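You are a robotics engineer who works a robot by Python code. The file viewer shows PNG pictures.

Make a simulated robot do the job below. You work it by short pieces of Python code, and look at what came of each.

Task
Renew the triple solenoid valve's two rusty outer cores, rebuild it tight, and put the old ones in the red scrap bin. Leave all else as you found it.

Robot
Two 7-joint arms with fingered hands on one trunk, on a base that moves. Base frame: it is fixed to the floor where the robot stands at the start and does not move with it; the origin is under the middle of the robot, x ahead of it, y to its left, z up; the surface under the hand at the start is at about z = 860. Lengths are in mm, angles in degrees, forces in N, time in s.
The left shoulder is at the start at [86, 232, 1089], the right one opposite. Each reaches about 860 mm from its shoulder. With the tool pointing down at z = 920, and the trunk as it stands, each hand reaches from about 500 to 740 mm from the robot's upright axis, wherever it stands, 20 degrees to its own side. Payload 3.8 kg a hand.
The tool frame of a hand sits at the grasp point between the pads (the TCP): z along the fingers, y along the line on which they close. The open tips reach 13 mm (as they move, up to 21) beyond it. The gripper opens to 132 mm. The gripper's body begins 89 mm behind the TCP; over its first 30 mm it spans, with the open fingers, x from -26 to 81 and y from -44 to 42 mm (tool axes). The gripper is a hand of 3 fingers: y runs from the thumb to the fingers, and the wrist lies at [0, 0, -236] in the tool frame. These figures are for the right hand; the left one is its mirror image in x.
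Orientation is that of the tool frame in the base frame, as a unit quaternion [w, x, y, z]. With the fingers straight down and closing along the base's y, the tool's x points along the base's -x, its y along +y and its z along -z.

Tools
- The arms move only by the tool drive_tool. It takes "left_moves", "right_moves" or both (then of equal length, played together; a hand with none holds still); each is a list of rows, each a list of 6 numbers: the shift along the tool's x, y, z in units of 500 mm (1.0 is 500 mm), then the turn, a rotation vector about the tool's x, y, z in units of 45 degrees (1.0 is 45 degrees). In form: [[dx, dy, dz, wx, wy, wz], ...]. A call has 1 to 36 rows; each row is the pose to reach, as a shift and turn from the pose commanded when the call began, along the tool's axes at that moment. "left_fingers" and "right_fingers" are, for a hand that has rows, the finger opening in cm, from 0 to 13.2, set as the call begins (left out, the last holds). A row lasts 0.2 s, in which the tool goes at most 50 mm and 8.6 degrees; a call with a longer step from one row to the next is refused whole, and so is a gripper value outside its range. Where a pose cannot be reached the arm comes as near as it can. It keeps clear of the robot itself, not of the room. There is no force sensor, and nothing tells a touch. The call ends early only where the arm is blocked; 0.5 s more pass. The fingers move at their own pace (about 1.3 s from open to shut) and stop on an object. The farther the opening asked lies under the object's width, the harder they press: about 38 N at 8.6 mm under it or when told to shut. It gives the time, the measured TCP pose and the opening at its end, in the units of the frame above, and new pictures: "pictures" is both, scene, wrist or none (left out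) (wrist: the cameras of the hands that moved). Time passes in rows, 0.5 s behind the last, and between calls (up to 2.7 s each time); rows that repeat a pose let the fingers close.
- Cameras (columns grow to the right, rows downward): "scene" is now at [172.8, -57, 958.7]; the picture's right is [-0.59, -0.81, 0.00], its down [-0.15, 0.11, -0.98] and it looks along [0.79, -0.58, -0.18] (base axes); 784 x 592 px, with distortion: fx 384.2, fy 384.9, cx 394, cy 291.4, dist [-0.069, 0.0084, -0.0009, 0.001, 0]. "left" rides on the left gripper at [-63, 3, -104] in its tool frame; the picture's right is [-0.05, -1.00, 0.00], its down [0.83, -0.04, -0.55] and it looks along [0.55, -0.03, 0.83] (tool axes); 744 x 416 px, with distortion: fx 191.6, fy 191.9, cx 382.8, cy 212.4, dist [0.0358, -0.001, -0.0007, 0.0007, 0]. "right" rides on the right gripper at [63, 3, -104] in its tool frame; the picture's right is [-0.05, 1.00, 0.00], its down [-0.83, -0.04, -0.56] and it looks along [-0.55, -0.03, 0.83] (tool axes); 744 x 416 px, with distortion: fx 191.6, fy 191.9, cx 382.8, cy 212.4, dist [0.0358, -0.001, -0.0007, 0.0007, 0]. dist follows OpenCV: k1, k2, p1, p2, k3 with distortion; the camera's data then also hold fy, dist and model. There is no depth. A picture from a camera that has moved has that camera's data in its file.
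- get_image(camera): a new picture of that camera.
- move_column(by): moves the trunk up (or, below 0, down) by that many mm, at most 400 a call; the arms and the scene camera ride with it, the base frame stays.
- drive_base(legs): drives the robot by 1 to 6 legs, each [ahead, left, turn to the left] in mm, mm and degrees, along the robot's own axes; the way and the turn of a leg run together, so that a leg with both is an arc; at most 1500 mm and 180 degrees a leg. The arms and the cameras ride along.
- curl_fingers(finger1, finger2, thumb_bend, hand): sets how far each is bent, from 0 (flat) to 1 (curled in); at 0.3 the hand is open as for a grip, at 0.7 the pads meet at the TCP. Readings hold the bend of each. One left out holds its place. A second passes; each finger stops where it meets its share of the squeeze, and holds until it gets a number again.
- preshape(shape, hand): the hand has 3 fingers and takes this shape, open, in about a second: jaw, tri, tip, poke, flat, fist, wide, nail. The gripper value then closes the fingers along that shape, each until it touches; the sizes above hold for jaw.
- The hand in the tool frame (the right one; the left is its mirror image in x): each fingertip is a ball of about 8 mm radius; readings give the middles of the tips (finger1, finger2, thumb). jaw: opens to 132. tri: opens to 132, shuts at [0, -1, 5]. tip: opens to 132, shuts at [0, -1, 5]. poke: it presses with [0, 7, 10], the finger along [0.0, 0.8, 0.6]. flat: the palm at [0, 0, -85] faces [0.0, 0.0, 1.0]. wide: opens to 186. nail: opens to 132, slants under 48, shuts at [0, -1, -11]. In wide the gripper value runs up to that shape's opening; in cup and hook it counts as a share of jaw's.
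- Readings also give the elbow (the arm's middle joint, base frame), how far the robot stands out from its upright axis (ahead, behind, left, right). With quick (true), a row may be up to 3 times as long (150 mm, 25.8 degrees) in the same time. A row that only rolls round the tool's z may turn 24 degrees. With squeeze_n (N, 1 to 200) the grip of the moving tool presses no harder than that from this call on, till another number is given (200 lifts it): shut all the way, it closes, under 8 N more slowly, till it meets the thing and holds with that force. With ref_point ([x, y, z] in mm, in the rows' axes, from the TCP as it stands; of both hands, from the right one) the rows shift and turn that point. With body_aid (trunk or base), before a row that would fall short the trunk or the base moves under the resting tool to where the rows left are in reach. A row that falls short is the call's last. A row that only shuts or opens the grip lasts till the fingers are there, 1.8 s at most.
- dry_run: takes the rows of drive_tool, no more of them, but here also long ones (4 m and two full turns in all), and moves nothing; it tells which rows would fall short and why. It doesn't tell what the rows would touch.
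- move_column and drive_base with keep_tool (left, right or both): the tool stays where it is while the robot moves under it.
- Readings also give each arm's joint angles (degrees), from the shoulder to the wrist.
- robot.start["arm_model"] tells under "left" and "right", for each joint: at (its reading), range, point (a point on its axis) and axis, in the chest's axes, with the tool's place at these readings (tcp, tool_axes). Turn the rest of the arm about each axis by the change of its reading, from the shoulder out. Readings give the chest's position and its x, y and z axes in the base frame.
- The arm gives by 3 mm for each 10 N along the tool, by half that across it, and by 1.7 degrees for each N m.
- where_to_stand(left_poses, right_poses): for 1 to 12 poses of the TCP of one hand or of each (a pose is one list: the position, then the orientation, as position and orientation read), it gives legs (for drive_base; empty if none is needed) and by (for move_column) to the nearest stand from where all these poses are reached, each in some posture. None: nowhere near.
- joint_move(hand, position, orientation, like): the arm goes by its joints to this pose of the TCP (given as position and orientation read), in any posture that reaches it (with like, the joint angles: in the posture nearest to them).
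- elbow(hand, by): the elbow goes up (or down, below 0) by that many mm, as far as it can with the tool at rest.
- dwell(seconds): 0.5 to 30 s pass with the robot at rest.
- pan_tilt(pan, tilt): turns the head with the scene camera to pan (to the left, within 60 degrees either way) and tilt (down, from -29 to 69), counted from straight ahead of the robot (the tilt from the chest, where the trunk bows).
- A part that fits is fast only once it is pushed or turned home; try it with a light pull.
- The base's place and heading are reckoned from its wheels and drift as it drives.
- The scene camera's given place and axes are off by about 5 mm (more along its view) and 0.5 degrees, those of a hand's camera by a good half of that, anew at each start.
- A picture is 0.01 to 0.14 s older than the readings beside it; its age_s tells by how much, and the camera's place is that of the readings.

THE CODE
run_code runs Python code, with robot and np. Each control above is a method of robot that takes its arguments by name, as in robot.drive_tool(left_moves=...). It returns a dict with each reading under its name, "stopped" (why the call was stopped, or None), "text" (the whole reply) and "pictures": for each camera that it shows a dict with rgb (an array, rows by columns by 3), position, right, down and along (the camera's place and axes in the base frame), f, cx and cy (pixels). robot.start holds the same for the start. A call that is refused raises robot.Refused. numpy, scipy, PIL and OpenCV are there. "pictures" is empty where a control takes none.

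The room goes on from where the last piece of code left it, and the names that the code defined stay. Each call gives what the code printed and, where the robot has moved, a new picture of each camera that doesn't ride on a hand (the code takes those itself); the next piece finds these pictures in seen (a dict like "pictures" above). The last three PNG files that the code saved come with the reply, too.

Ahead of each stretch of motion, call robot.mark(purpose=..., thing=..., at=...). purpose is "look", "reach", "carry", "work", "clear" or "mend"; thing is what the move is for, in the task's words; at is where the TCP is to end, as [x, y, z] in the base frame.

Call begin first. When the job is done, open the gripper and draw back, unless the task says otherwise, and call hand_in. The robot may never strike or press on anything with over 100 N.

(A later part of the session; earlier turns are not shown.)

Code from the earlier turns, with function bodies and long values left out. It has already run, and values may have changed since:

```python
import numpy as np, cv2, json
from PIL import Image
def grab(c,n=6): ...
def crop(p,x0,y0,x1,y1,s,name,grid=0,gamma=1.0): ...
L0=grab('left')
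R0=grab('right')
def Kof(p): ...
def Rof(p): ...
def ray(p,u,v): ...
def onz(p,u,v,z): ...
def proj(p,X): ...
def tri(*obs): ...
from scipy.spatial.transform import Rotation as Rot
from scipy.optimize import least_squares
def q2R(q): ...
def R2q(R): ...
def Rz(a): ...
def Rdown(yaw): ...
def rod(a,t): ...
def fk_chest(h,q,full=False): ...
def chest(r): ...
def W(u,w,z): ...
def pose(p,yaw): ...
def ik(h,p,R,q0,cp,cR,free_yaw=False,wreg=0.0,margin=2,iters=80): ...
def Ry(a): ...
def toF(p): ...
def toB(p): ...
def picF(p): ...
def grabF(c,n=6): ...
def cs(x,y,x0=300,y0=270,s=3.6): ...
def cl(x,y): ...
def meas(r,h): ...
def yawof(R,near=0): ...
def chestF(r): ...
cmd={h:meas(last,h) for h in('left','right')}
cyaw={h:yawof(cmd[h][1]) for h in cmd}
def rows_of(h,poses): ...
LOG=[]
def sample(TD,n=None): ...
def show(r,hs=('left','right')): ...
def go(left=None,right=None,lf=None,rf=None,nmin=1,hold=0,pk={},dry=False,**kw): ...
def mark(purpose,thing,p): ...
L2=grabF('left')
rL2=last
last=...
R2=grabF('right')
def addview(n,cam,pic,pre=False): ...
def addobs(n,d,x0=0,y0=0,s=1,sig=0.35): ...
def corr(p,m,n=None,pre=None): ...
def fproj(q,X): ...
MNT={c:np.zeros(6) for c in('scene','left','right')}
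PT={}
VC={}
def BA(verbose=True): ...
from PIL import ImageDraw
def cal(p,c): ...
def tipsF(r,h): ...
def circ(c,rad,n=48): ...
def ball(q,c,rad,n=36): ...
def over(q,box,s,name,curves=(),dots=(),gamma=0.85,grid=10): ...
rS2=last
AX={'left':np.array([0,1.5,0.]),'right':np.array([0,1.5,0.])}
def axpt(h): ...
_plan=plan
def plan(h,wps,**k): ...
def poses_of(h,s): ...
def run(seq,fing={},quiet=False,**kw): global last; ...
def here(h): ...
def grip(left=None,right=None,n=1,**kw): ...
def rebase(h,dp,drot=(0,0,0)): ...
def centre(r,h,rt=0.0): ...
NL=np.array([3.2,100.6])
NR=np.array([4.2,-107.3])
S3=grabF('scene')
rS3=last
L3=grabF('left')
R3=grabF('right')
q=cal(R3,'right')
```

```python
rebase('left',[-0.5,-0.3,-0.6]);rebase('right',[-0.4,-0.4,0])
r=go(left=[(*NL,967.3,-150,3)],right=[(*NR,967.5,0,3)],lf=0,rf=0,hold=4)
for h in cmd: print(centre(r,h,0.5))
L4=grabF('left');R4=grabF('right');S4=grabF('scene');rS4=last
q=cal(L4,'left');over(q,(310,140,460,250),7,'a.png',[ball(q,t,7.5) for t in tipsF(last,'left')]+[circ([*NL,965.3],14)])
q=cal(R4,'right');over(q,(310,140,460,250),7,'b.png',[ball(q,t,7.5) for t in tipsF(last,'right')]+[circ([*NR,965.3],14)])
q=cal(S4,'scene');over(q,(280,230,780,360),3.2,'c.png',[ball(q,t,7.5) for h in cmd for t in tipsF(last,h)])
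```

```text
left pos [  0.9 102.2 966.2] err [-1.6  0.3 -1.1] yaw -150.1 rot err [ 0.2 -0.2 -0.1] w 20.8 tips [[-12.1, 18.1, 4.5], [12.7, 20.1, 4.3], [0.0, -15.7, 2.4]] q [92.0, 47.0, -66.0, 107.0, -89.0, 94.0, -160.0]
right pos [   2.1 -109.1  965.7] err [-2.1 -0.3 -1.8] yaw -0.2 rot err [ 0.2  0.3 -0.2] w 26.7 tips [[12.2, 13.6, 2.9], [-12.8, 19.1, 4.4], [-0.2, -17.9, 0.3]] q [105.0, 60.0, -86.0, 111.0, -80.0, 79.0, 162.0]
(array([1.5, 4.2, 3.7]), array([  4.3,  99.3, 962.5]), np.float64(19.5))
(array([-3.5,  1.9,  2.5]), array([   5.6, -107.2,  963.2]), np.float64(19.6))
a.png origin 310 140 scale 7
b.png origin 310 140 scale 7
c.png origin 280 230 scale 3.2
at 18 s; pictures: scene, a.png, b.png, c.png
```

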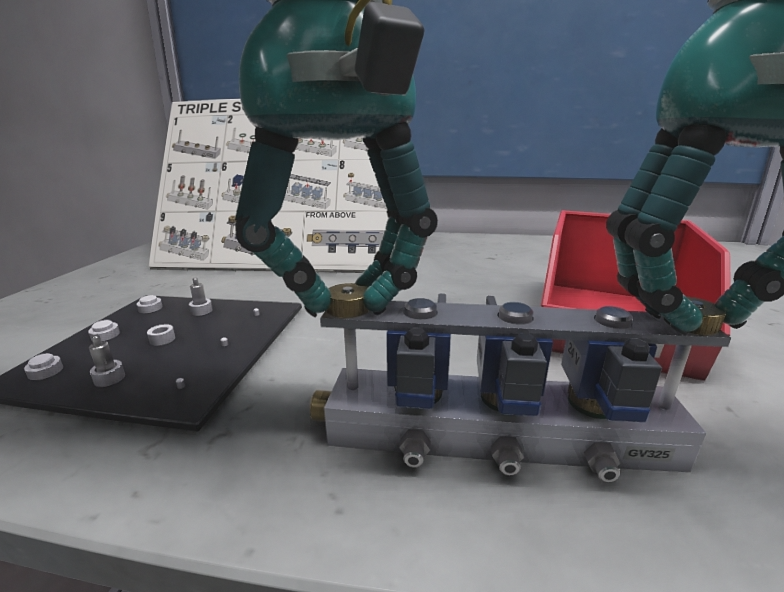

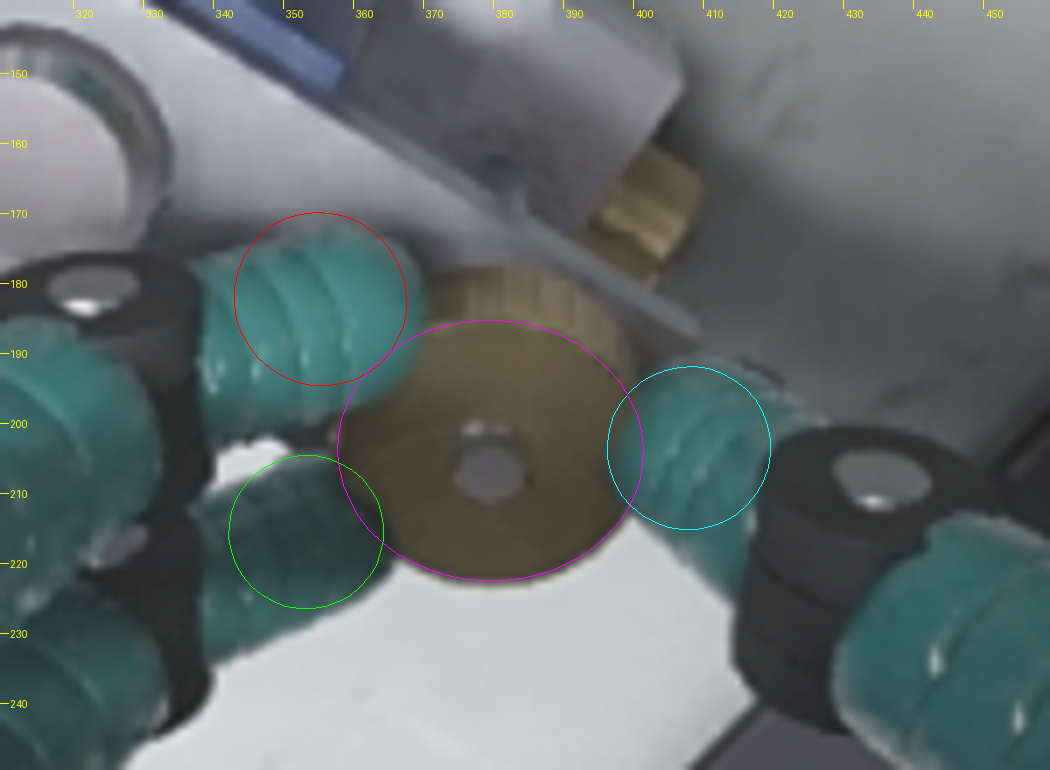

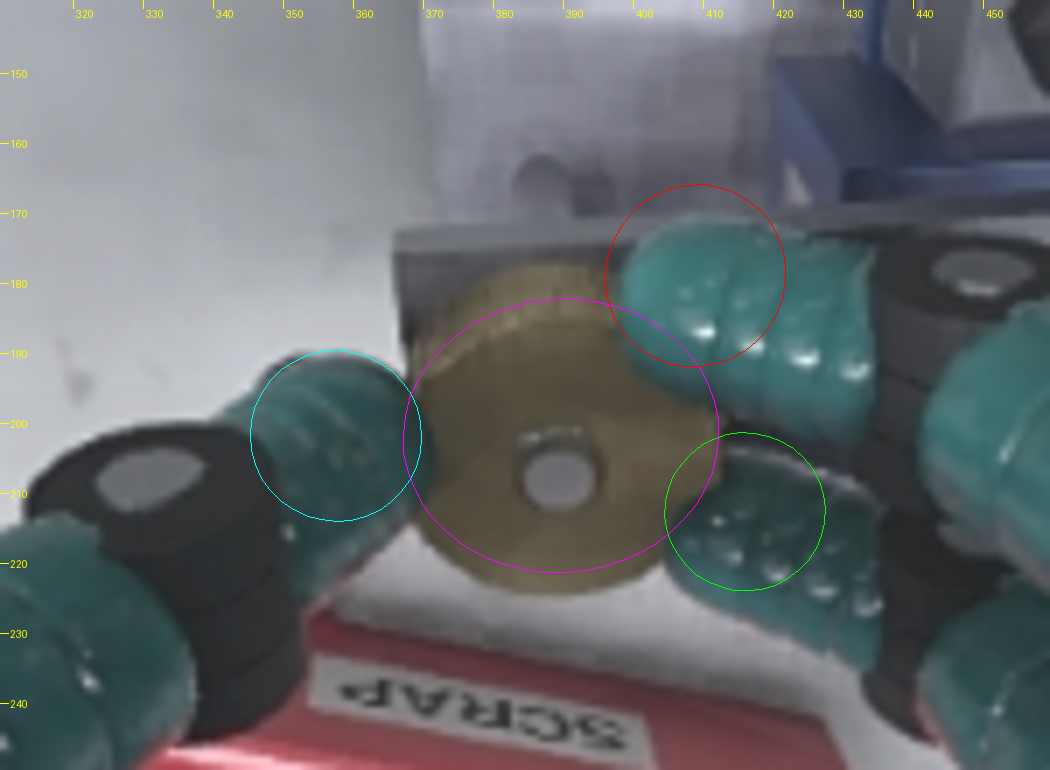

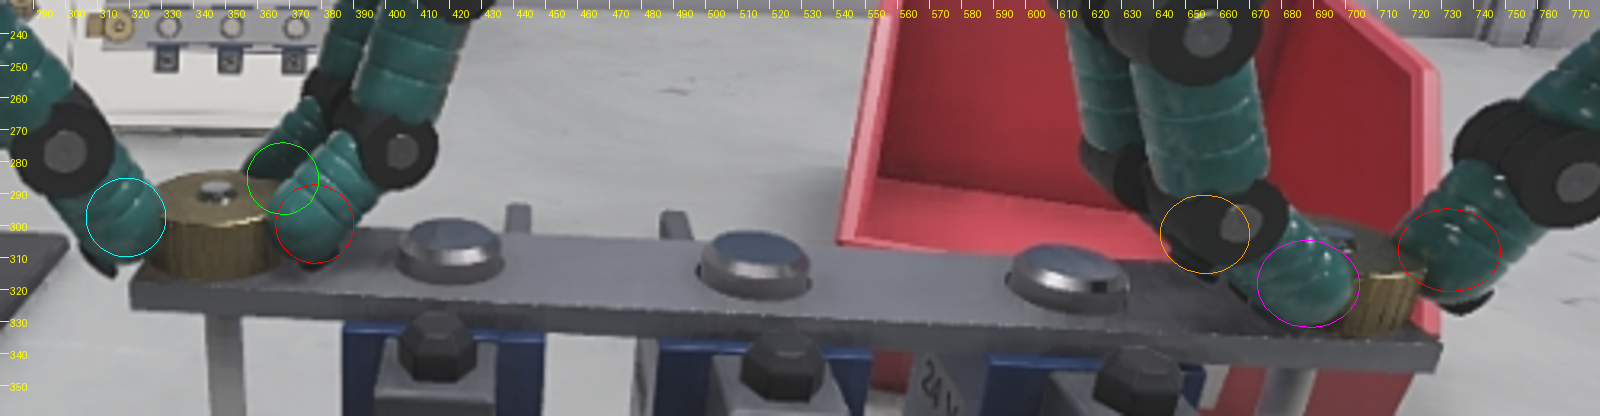

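```python
NL=np.array([3.6,100.2]);NR=np.array([5.2,-107.3])
AX['left']=np.array([0.9,2.8,0]);AX['right']=np.array([-2.6,1.8,0])
def turn(spec,step=20,hold=0,**kw):
    """spec: hand -> (xy, z_end, yaw_end); the axis point eases to xy in the first rows"""
    n=max(int(np.ceil(abs(s[2]-cyaw[h])/step)) for h,s in spec.items())+2
    w=np.ones(n);w[0]=w[-1]=0.35;w[1]=w[-2]=0.7;t=np.cumsum(w)/w.sum()
    seq={}
    for h,(xy,z,yaw) in spec.items():
        a=here(h);b=np.r_[xy,z,yaw];s=a+np.outer(t,b-a)
        e=np.minimum(1,np.arange(1,n+1)/2.)[:,None];s[:,:2]=a[:2]+e*(b[:2]-a[:2])
        seq[h]=np.vstack([s]+[s[-1:]]*hold)
    return run(seq,**kw)
mark('work','thumb nuts',[*NL,967])
r=turn({'left':(NL,967.3,-60),'right':(NR,967.5,90)},step=8)
for h in cmd: print(centre(r,h,0.5))
def look3(zn=965.3):
    global Lx,Rx,Sx
    Lx=grabF('left');Rx=grabF('right');Sx=grabF('scene')
    q=cal(Lx,'left');a=over(q,(310,140,460,250),5,'a.png',[circ([*NL,zn],14)])
    q=cal(Rx,'right');b=over(q,(310,140,460,250),5,'a.png',[circ([*NR,zn],14)])
    Image.fromarray(np.hstack([np.array(a),np.array(b)])).save('a.png')
    q=cal(Sx,'scene');a=over(q,(290,245,410,345),6.5,'c.png');b=over(q,(640,255,760,355),6.5,'c.png')
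    Image.fromarray(np.hstack([np.array(a),np.array(b)])).save('c.png')
look3()
```

```text
left pos [  0.6  97.4 966.4] err [-1.  -0.6 -0.9] yaw -60.0 rot err [-0.1  0.1  0. ] w 21.2 tips [[-12.1, 18.1, 4.5], [12.3, 19.6, 5.8], [0.0, -15.7, 2.4]] q [91.0, 46.0, -66.0, 106.0, -89.0, 94.0, -70.0]
right pos [   8.4 -111.1  965.9] err [ 1.4 -1.2 -1.6] yaw 89.9 rot err [-0.2 -0.1 -0.1] w 24.8 tips [[11.6, 14.0, 4.1], [-12.8, 19.1, 4.4], [0.0, -19.0, 1.5]] q [101.0, 59.0, -82.0, 110.0, -82.0, 82.0, 71.0]
(array([1. , 4. , 4.2]), array([  3.6, 100.3, 962.2]), np.float64(19.2))
(array([-3.8,  1.2,  3.3]), array([   7.2, -107.3,  962.5]), np.float64(20.0))
a.png origin 310 140 scale 5
a.png origin 310 140 scale 5
c.png origin 290 245 scale 6.5
c.png origin 640 255 scale 6.5
at 21 s; pictures: scene, a.png, c.png
```

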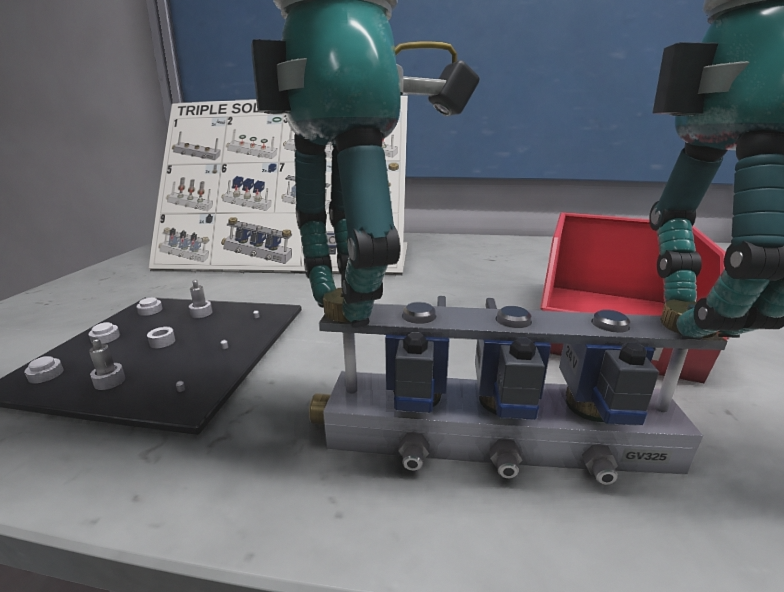

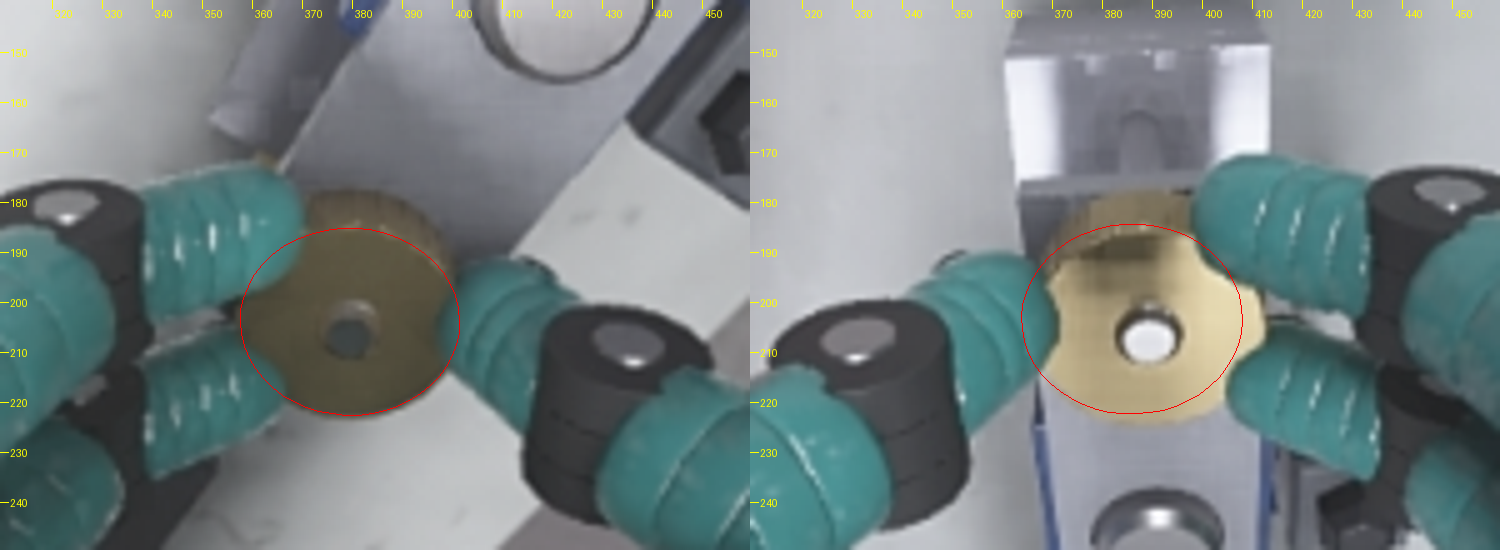

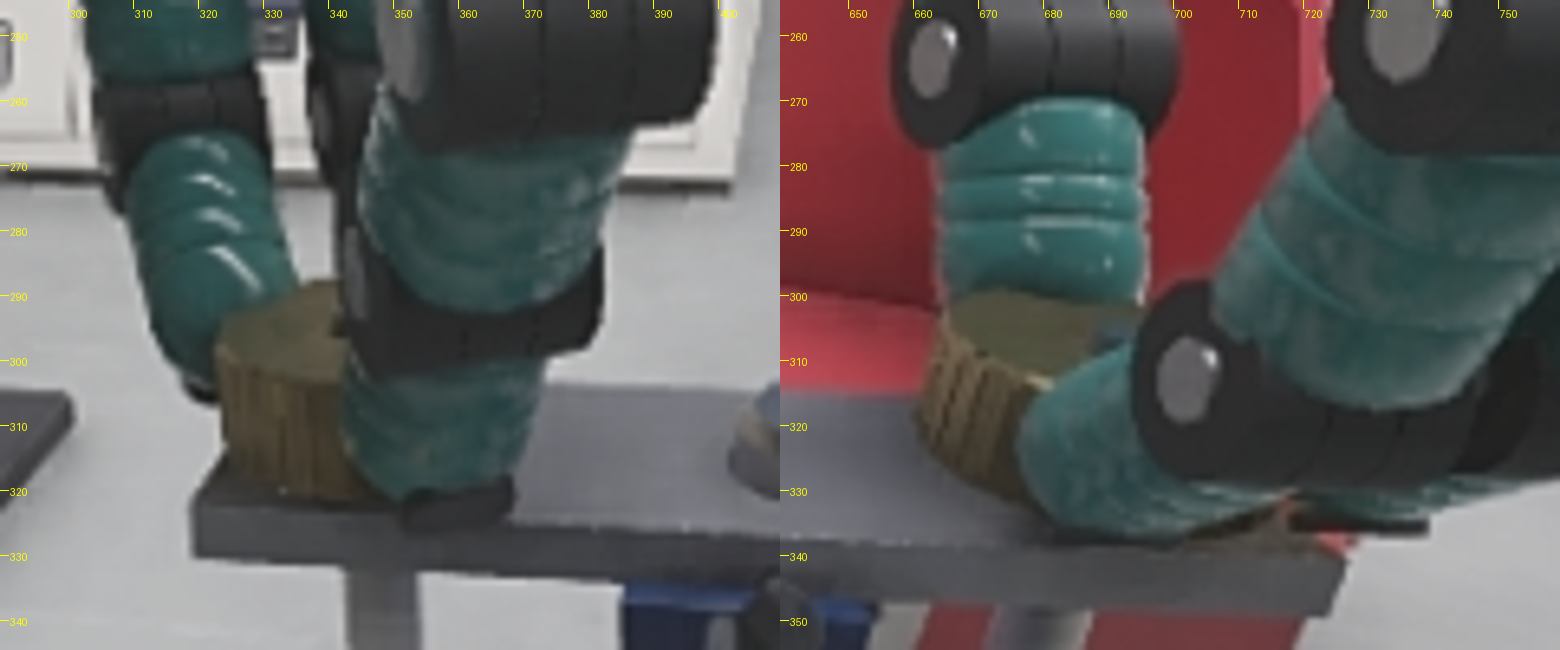

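```python
def intool(q,r,h,u,v,z):
    X=onz(q,u,v,z);p,R=meas(r,h);return X,R.T@(X-p)
for nm,pic,rr,h,uv in (('L4',L4,rS4,'left',cs(489,472,310,140,7)),('R4',R4,rS4,'right',cs(559,481,310,140,7)),('Lx',Lx,last,'left',cs(347,339,310,140,5)),('Rx',Rx,last,'right',cs(397,341,310,140,5)),
      ('L3',L3,rS3,'left',cs(638,543,290,130,7)),('R3',R3,rS3,'right',cs(622,533,300,130,7))):
    for z in (966.7,968): print(nm,z,*intool(cal(pic,h),rr,h,*uv,z))
q=cal(Sx,'scene');over(q,(300,270,750,500),3.6,'c.png',dots=[PT[k] for k in('t1','t2','t3','p1','p2','p3','manFL','manFR','manBL')])
```

```text
L4 966.7 [  3.7 100.8 966.7] [ 1.7  2.6 -0.5]
L4 968 [  3.  100.3 968. ] [ 0.9  2.7 -1.8]
R4 966.7 [   7.1 -107.6  966.7] [-5.   1.6 -1. ]
R4 968 [   6.3 -107.6  968. ] [-4.2  1.5 -2.3]
Lx 966.7 [  3.5 101.1 966.7] [ 1.8  4.3 -0.3]
Lx 968 [  3.9 100.4 968. ] [ 0.9  4.3 -1.6]
Rx 966.7 [   3.4 -105.7  966.7] [-5.4  5.  -0.8]
Rx 968 [   3.4 -106.5  968. ] [-4.6  5.  -2.1]
L3 966.7 [  3.5 100.7 966.7] [ 1.3  1.5 -1.3]
L3 968 [  2.8 100.2 968. ] [ 0.5  1.5 -2.6]
R3 966.7 [   6.  -106.4  966.7] [-2.6  3.2 -0.8]
R3 968 [   5.2 -106.4  968. ] [-1.8  3.2 -2.1]
c.png origin 300 270 scale 3.6
at 21 s; pictures: c.png
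```

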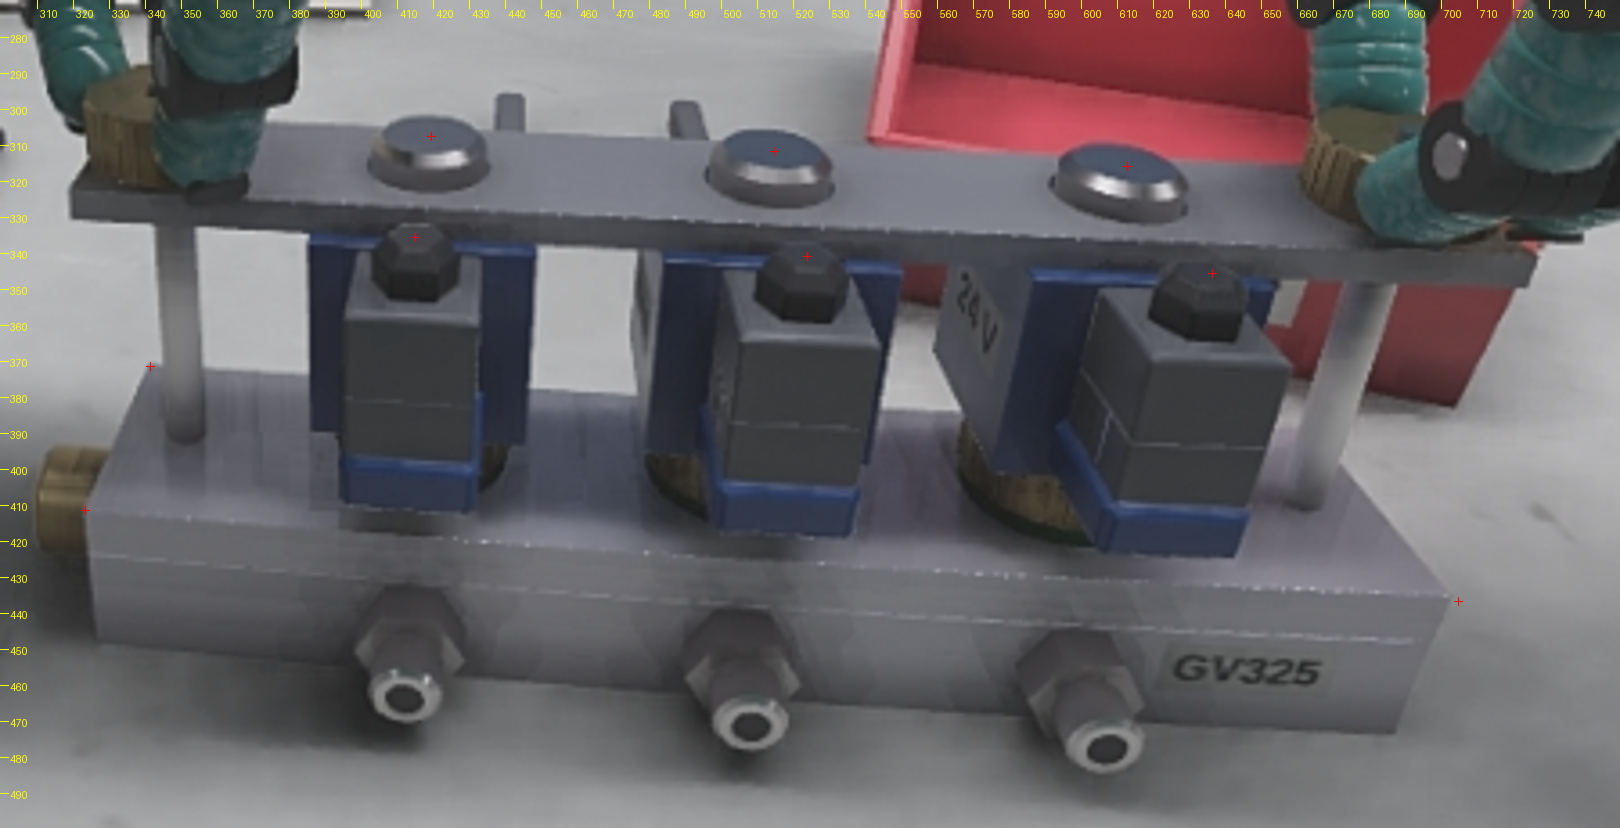

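```python
CT={}
for h,pic in(('left',L0),('right',R0)):
    p=np.array(robot.start[h+'_position']);R=q2R(robot.start[h+'_orientation'])
    CT[h]=(R.T@(pic['position']-p),Rof(pic)@R);print(h,CT[h][0],np.round(CT[h][1],3).tolist())
def tcp_pic(pic,h):
    R=Rof(pic).T@CT[h][1];return pic['position']-R@CT[h][0],R
def now(h): return tcp_pic(picF(robot.get_image(camera=h)['pictures'][h]),h)
def intool(pic,h,u,v,z):
    X=onz(cal(pic,h),u,v,z);p,R=tcp_pic(pic,h);return X,R.T@(X-p)
for nm,pic,rr,h in (('L2',L2,rL2,'left'),('R2',R2,rS2,'right'),('L3',L3,rS3,'left'),('R3',R3,rS3,'right'),('L4',L4,rS4,'left'),('R4',R4,rS4,'right'),('Lx',Lx,last,'left'),('Rx',Rx,last,'right')):
    p,R=tcp_pic(pic,h);print(nm,p,yawof(R),meas(rr,h)[0])
print(cmd['left'][0],cmd['right'][0])
for h in cmd:
    for i in range(3): print(h,now(h)[0])
```

```text
left [ -61.9    4.6 -102.2] [[-0.052, -0.999, -0.002], [0.831, -0.042, -0.554], [0.554, -0.03, 0.832]]
right [  63.     1.9 -103. ] [[-0.05, 0.999, 0.0], [-0.832, -0.041, -0.553], [-0.553, -0.028, 0.833]]
L2 [   1.9  101.5 1005.7] -150.01366264747477 [   3.8  101.  1006.2]
R2 [   2.8 -110.7 1044.7] -0.3874569505116634 [   3.6 -109.4 1045. ]
L3 [ -0.3 102.3 967.3] -149.94714751232968 [  1.7 101.3 965.4]
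R3 [   3.4 -108.6  967.7] -0.37263784945850553 [   3.4 -109.7  965.9]
L4 [ -0.5 103.1 967.3] -149.99282791224127 [  0.9 102.2 966.2]
R4 [   3.2 -110.3  966.8] -0.39666352422777684 [   2.1 -109.1  965.7]
Lx [  0.9  96.7 966.9] -59.846386296688564 [  0.6  97.4 966.4]
Rx [   5.8 -110.2  968.4] 89.82131387137373 [   8.4 -111.1  965.9]
[  1.6  98.  967.3] [   7.  -109.9  967.5]
left [  0.9  96.7 966.9]
left [  0.9  96.7 966.9]
left [  0.9  96.7 966.9]
right [   5.8 -110.2  968.4]
right [   5.8 -110.2  968.4]
right [   5.8 -110.2  968.4]
at 21 s; pictures: none, as the robot has not moved
```

```python
def startF(h): return meas(robot.start,h)
pairs=(('L0',picF(L0),robot.start,'left'),('R0',picF(R0),robot.start,'right'),('L2',L2,rL2,'left'),('R2',R2,rS2,'right'),('L3',L3,rS3,'left'),('R3',R3,rS3,'right'),('L4',L4,rS4,'left'),('R4',R4,rS4,'right'),('Lx',Lx,last,'left'),('Rx',Rx,last,'right'))
for nm,pic,rr,h in pairs:
    p,R=meas(rr,h);cp_,cR_=chestF(rr);pf,Rf=fk_chest(h,rr[h+'_joint angles'])
    print(nm,'cam in tool',R.T@(pic['position']-p),'rot',np.round(np.degrees(Rot.from_matrix((Rof(pic)@R).T@CT[h][1]).as_rotvec()),2).tolist(),'fk-meas',cp_+cR_@pf-p,'age',pic['age_s'])
r=robot.get_image(camera='left');print(r['text'],r['taken'])
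import os;print(os.listdir('.'))
```

```text
L0 cam in tool [ -61.9    4.6 -102.2] rot [-0.0, 0.0, -0.0] fk-meas [-1.   1.4 -0.2] age 0.028
R0 cam in tool [  63.     1.9 -103. ] rot [-0.0, -0.0, 0.0] fk-meas [0.  0.5 0.4] age 0.023
L2 cam in tool [ -63.3    3.1 -101.7] rot [-0.07, 0.0, 0.0] fk-meas [-0.3 -0.1 -0.4] age 0.031
R2 cam in tool [  63.9    0.8 -102.6] rot [0.11, -0.08, 0.03] fk-meas [ 0.1 -2.  -0.5] age 0.026
L3 cam in tool [ -63.5    2.5 -103.9] rot [-0.17, 0.18, -0.07] fk-meas [ 0.2 -0.1  1.3] age 0.023
R3 cam in tool [  63.3    3.4 -104.6] rot [0.09, -0.19, 0.24] fk-meas [0.1 0.3 0.5] age 0.017
L4 cam in tool [ -62.6    3.1 -103.4] rot [-0.07, -0.04, -0.13] fk-meas [ 0.2 -0.6  0.8] age 0.029
R4 cam in tool [  62.2    1.  -104. ] rot [0.06, -0.14, 0.15] fk-meas [ 0.5 -1.1  0.2] age 0.023
Lx cam in tool [ -62.8    4.5 -102.6] rot [-0.08, 0.1, -0.11] fk-meas [-0.4 -0.3 -0.4] age 0.042
Rx cam in tool [  62.4    4.8 -105.4] rot [0.14, -0.16, 0.06] fk-meas [-1.7  0.2  0.2] age 0.036
taken 
['now.json', '.link', 'r.png', '.new', 'a.png', '.mark', 'c.png', 's.png', '.shown', 'l.png', 'printed.txt', 'pics', 'b.png']
at 21 s; pictures: none, as the robot has not moved
```

```python
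for h,sx in(('left',-1),('right',1)):
    rs=[Rot.from_matrix((Rof(pic)@meas(rr,hh)[1])) for nm,pic,rr,hh in pairs if hh==h]
    CT[h]=(np.array([63.*sx,3,-103.6]),Rot.concatenate(rs).mean().as_matrix())
def toolcam(pic,h):
    q=dict(pic);R=CT[h][1];q.update(position=CT[h][0],right=R[0],down=R[1],along=R[2]);return cal(q,h)
def fused(pic,r,h,wc=0.4):
    p1,R1_=tcp_pic(pic,h);p2,R2_=meas(r,h)
    p=wc*p1+(1-wc)*p2;R=Rot.from_matrix([R1_,R2_]).mean().as_matrix()
    q=dict(pic);Rc=CT[h][1]@R.T;q.update(position=p+R@CT[h][0],right=Rc[0],down=Rc[1],along=Rc[2],tcp=(p,R));return q
NL=np.array([3.5,100.5]);NR=np.array([5.0,-107.0])
AX['left']=np.array([1.1,3.2,0]);AX['right']=np.array([-3.3,2.2,0])
r=turn({'left':(NL,967.9,175),'right':(NR,968.0,325)},step=18,quick=True)
for h in cmd: print(centre(r,h,0.5))
look3()
```

```text
left pos [  2.  103.1 967.2] err [-0.7 -0.7 -0.7] yaw 175.2 rot err [-0.   0.2  0.2] w 20.8 tips [[-12.0, 17.1, 4.1], [12.3, 19.6, 5.8], [0.0, -15.7, 2.4]] q [93.0, 48.0, -68.0, 107.0, -88.0, 93.0, 164.0]
right pos [   2.9 -106.   966.8] err [ 1.8  0.9 -1.2] yaw 325.1 rot err [ 0.3 -0.5  0.1] w 24.1 tips [[11.5, 13.6, 3.5], [-12.8, 19.1, 4.4], [0.8, -17.5, 1.2]] q [95.0, 58.0, -73.0, 112.0, -85.0, 87.0, -162.0]
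(array([1.6, 3.8, 4.1]), array([  3.3,  99.2, 963.1]), np.float64(19.1))
(array([-3.9,  1.8,  3. ]), array([   7.2, -106.8,  963.8]), np.float64(19.4))
a.png origin 310 140 scale 5
a.png origin 310 140 scale 5
c.png origin 290 245 scale 6.5
c.png origin 640 255 scale 6.5
at 25 s; pictures: scene, a.png, c.png
```

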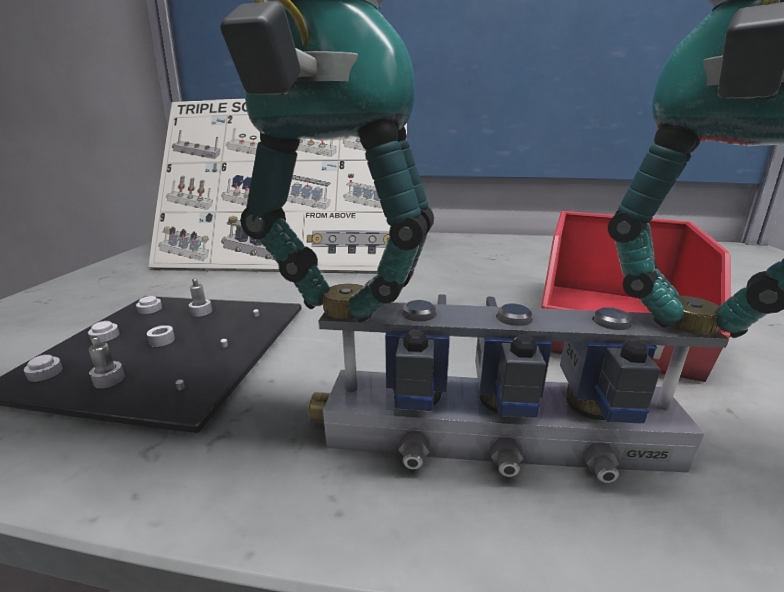

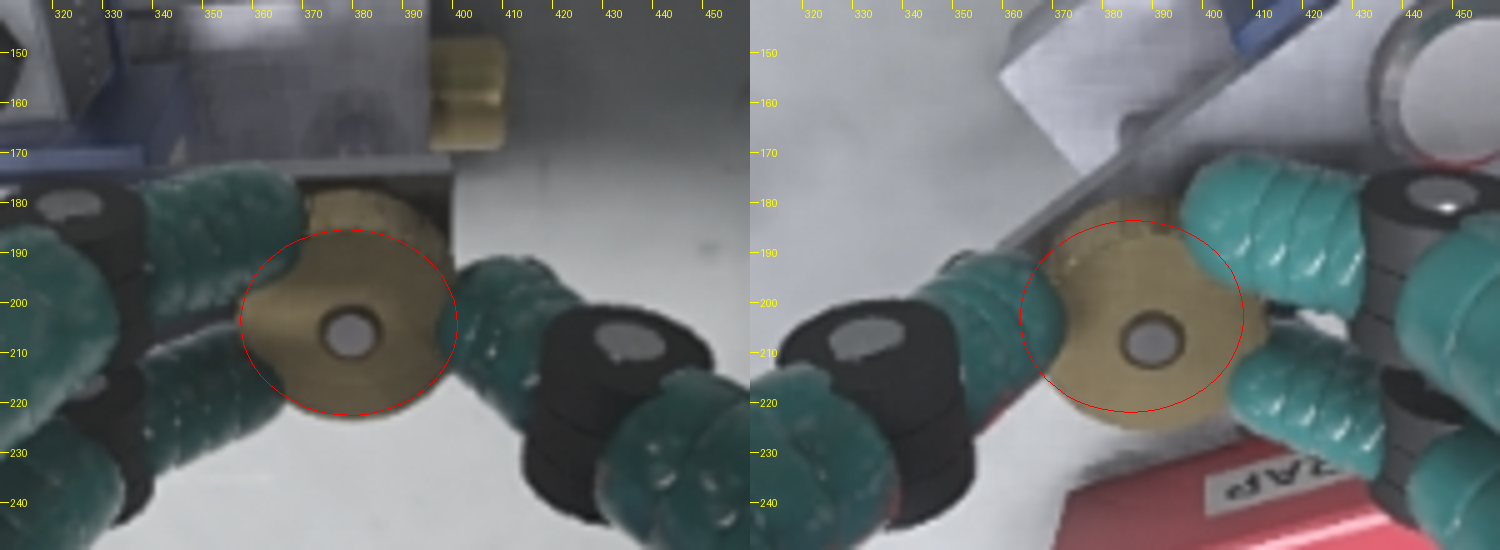

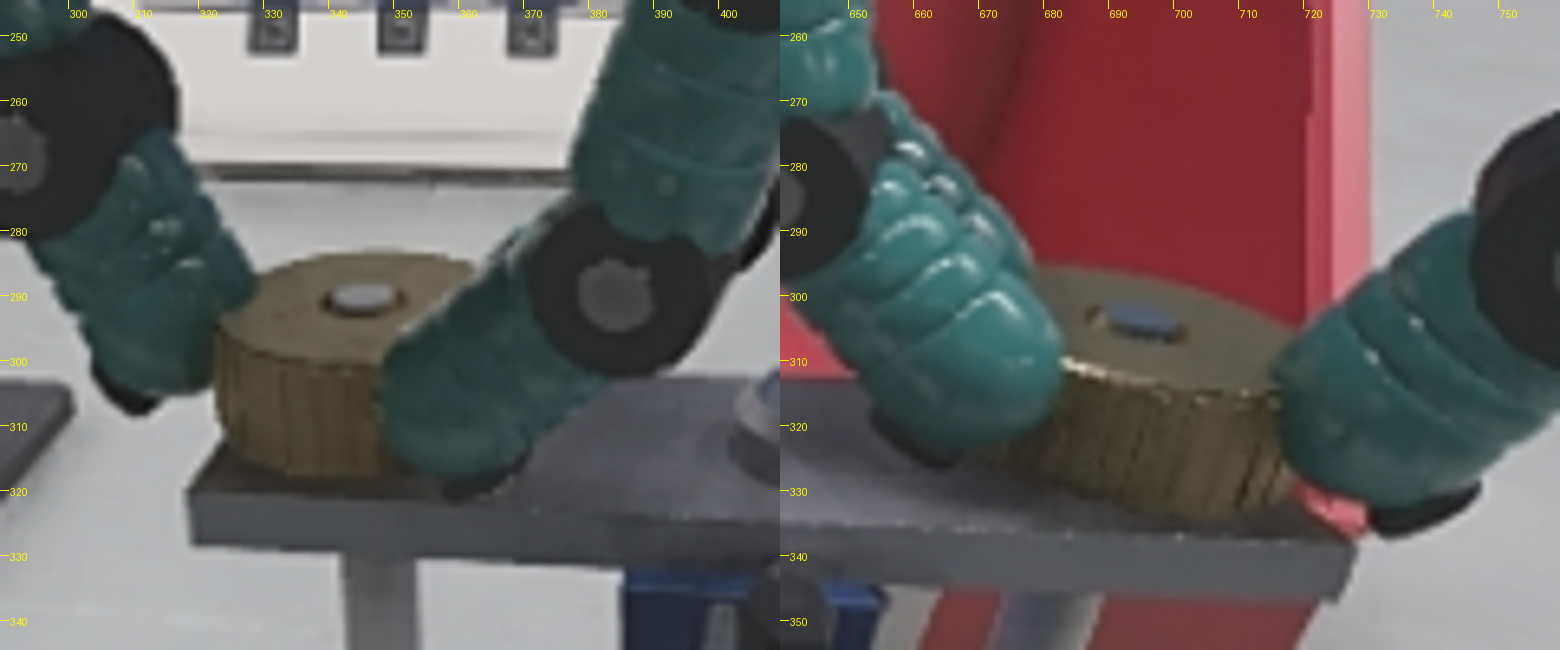

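```python
def rewind(spec,opening,step=24):
    n=max(int(np.ceil(abs(s[2]-cyaw[h])/step)) for h,s in spec.items())+1
    w=np.ones(n);w[0]=w[-1]=0.5;t=np.cumsum(w)/w.sum();seq={}
    for h,sp in spec.items():
        xy,z,yaw=sp[:3];a=here(h);b=np.r_[xy,z,yaw];s=a+np.outer(t,b-a)
        e=np.minimum(1,np.arange(1,n+1)/3.)[:,None];s[:,:3]=a[:3]+e*(b[:3]-a[:3])
        seq[h]=np.vstack([a,s])
    return run(seq,{h:opening for h in spec},quick=True)
def hole(pic,h,zt,guess=(0,2)):
    """centre of the grey hole in a brass face, in the tool frame at tool height zt"""
    q=toolcam(pic,h);u0,v0=fproj(q,np.array([*guess,zt]))[0]
    x0,y0=int(u0)-16,int(v0)-16;a=cv2.resize(pic['rgb'][y0:y0+33,x0:x0+33].astype(np.float32),None,fx=4,fy=4,interpolation=cv2.INTER_CUBIC)
    ch=(a[...,0]-a[...,2])/(a.sum(2)+30);ref=np.median(ch);m=(ch<ref*0.5).astype(np.uint8)
    n,lab,st,cen=cv2.connectedComponentsWithStats(m)
    c=[i for i in range(1,n) if st[i,4]>400 and st[i,0]>0 and st[i,1]>0 and st[i,0]+st[i,2]<132 and st[i,1]+st[i,3]<132]
    if not c: return None
    i=min(c,key=lambda i:np.linalg.norm(cen[i]-66));u,v=(cen[i]+0.5)/4-0.5+[x0,y0]
    return onz(q,u,v,zt)
print('gripped',hole(Lx,'left',0.5),hole(Rx,'right',0))
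AX['left']=np.array([0,2.5,0]);AX['right']=np.array([0,2.5,0])
NR=np.array([5.6,-106.9])
r=rewind({'left':(NL,968.2,-152),'right':(NR,968.4,-2)},37)
look3(966.7)
print(hole(Lx,'left',1.0),hole(Rx,'right',1.0))
```

```text
gripped [1.9 2.5 0.5] [-4.3  4.   0. ]
left pos [  1.6 102.8 967.5] err [-0.7  0.1 -0.7] yaw -152.0 rot err [-0.   0.1  0. ] w 35.6 tips [[-12.1, 25.9, 4.9], [11.9, 26.2, 6.4], [0.2, -28.3, 4.7]] q [91.0, 47.0, -65.0, 107.0, -89.0, 95.0, -163.0]
right pos [   5.  -109.1  966.9] err [-0.5  0.3 -1.5] yaw -2.1 rot err [-0.2 -0.3 -0.1] w 37.2 tips [[12.5, 26.2, 4.7], [-12.1, 26.0, 5.9], [-0.1, -26.9, 3.6]] q [105.0, 60.0, -86.0, 111.0, -80.0, 79.0, 163.0]
a.png origin 310 140 scale 5
a.png origin 310 140 scale 5
c.png origin 290 245 scale 6.5
c.png origin 640 255 scale 6.5
[1.7 2.1 1. ] [-1.6  4.2  1. ]
at 30 s; pictures: scene, a.png, c.png
```

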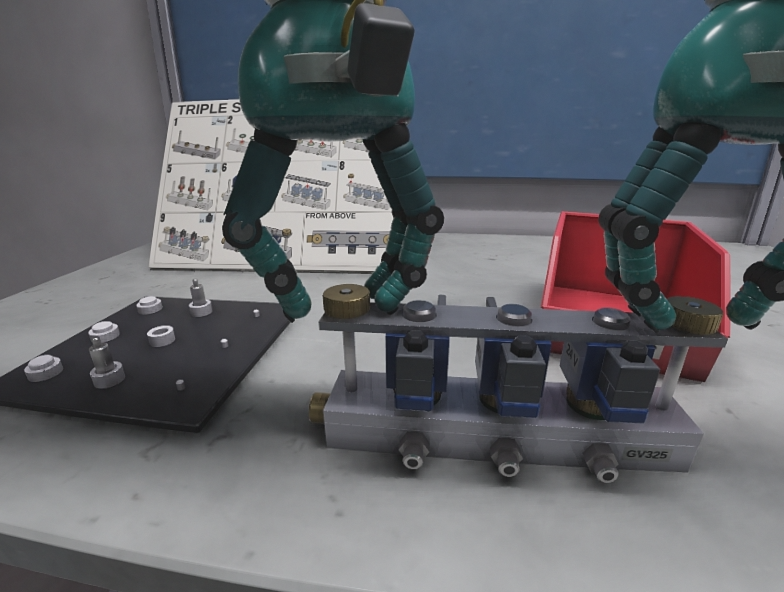

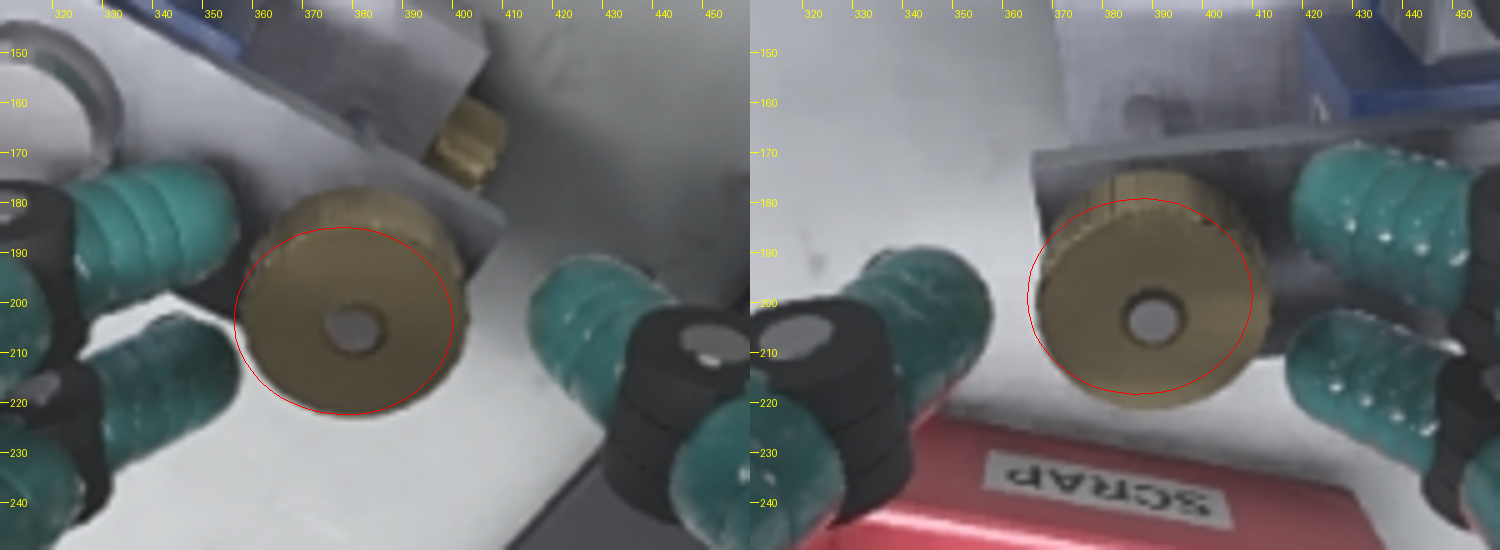

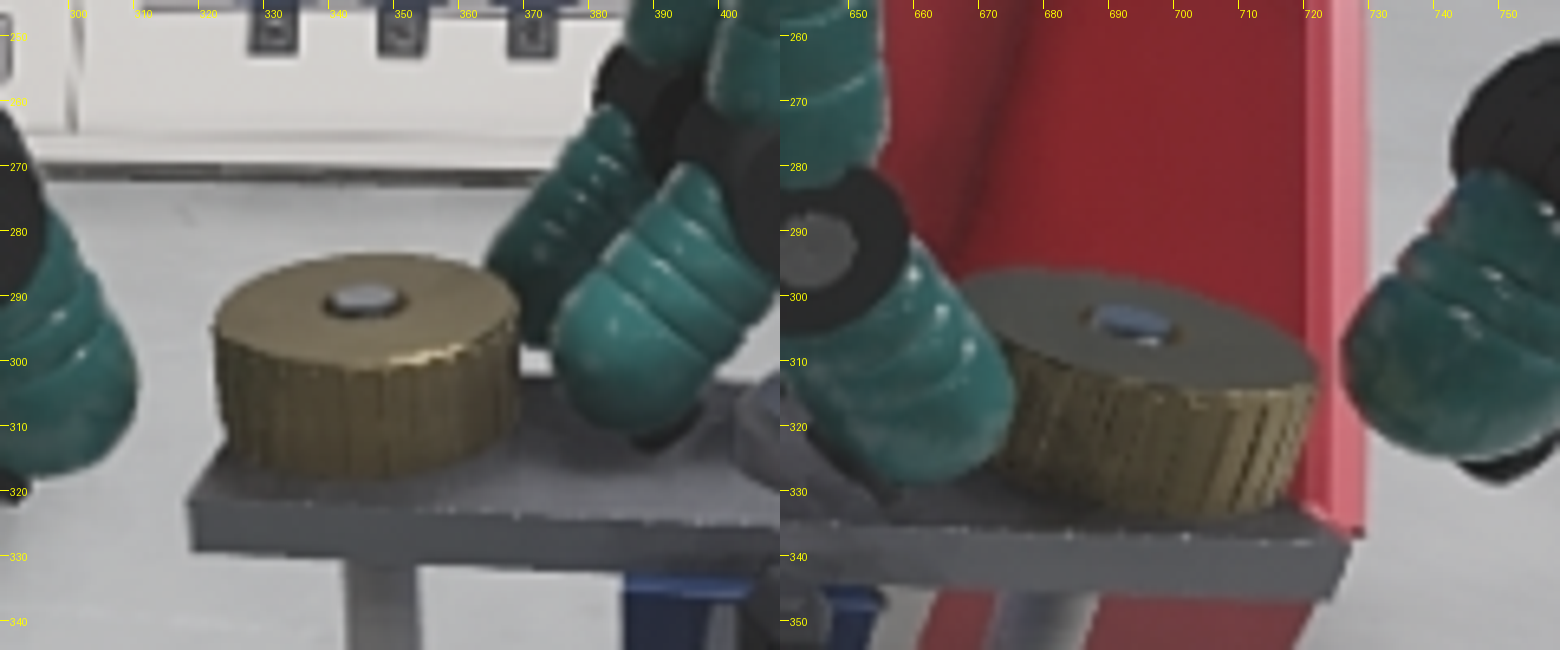

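```python
def shift(h,dx,dy): return (cmd[h][1]@np.array([dx,dy,0]))[:2]
NL=NL+shift('left',1.5,0);NR=NR+shift('right',-1.3,0);print(NL,NR)
def close_on(spec,n=3,**kw):
    seq={h:np.array([np.r_[s[0],s[1],cyaw[h]]]*n) for h,s in spec.items()}
    return run(seq,{h:0 for h in spec},**kw)
r=close_on({'left':(NL,968.0),'right':(NR,968.4)},squeeze_n=22)
for h in cmd: print(centre(r,h,0.5))
r=turn({'left':(NL,970.6,176),'right':(NR,971.0,326)},step=22,quick=True)
for h in cmd: print(centre(r,h,0.5))
look3(967.6)
print(hole(Lx,'left',1.0),hole(Rx,'right',1.0))
```

```text
[  4.8 101.2] [   6.9 -106.9]
left pos [  4.9 102.5 967.4] err [ 1.2 -0.9 -0.6] yaw -152.0 rot err [-0.1 -0.   0. ] w 20.1 tips [[-11.7, 21.0, 5.9], [11.4, 19.3, 7.1], [-0.3, -20.5, 3.8]] q [91.0, 47.0, -65.0, 107.0, -89.0, 95.0, -163.0]
right pos [   7.  -110.   968.6] err [ 0.2 -0.5  0.2] yaw -2.0 rot err [-0.2 -0.1  0. ] w 22.8 tips [[12.4, 19.7, 5.0], [-12.6, 19.3, 4.5], [-0.7, -18.1, 3.1]] q [105.0, 60.0, -86.0, 110.0, -80.0, 79.0, 163.0]
(array([-1.5,  1.8,  5.6]), array([  4.4, 100.3, 961.8]), np.float64(21.8))
(array([0.2, 3. , 4.2]), array([   6.9, -107. ,  964.4]), np.float64(20.7))
left pos [  4.8 103.1 968.3] err [-0.2 -0.6 -2.3] yaw 176.1 rot err [0.1 0.2 0.1] w 18.6 tips [[-11.6, 18.3, 4.4], [11.2, 16.3, 6.4], [-0.4, -17.6, 4.3]] q [93.0, 48.0, -67.0, 106.0, -88.0, 93.0, 165.0]
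right pos [   6.7 -108.4  970.7] err [ 1.2  0.6 -0.3] yaw 325.9 rot err [ 0.1 -0.1 -0.1] w 22.4 tips [[12.1, 19.7, 5.6], [-12.1, 17.8, 4.9], [-0.7, -18.1, 3.1]] q [95.0, 58.0, -73.0, 111.0, -85.0, 88.0, -164.0]
(array([-1.5,  2. ,  5. ]), array([  3.1, 101.2, 963.3]), np.float64(19.1))
(array([1.3, 2.6, 4.5]), array([   7.1, -105.6,  966.2]), np.float64(20.3))
a.png origin 310 140 scale 5
a.png origin 310 140 scale 5
c.png origin 290 245 scale 6.5
c.png origin 640 255 scale 6.5
[-1.2  0.1  1. ] [0.7 4.7 1. ]
at 35 s; pictures: scene, a.png, c.png
```

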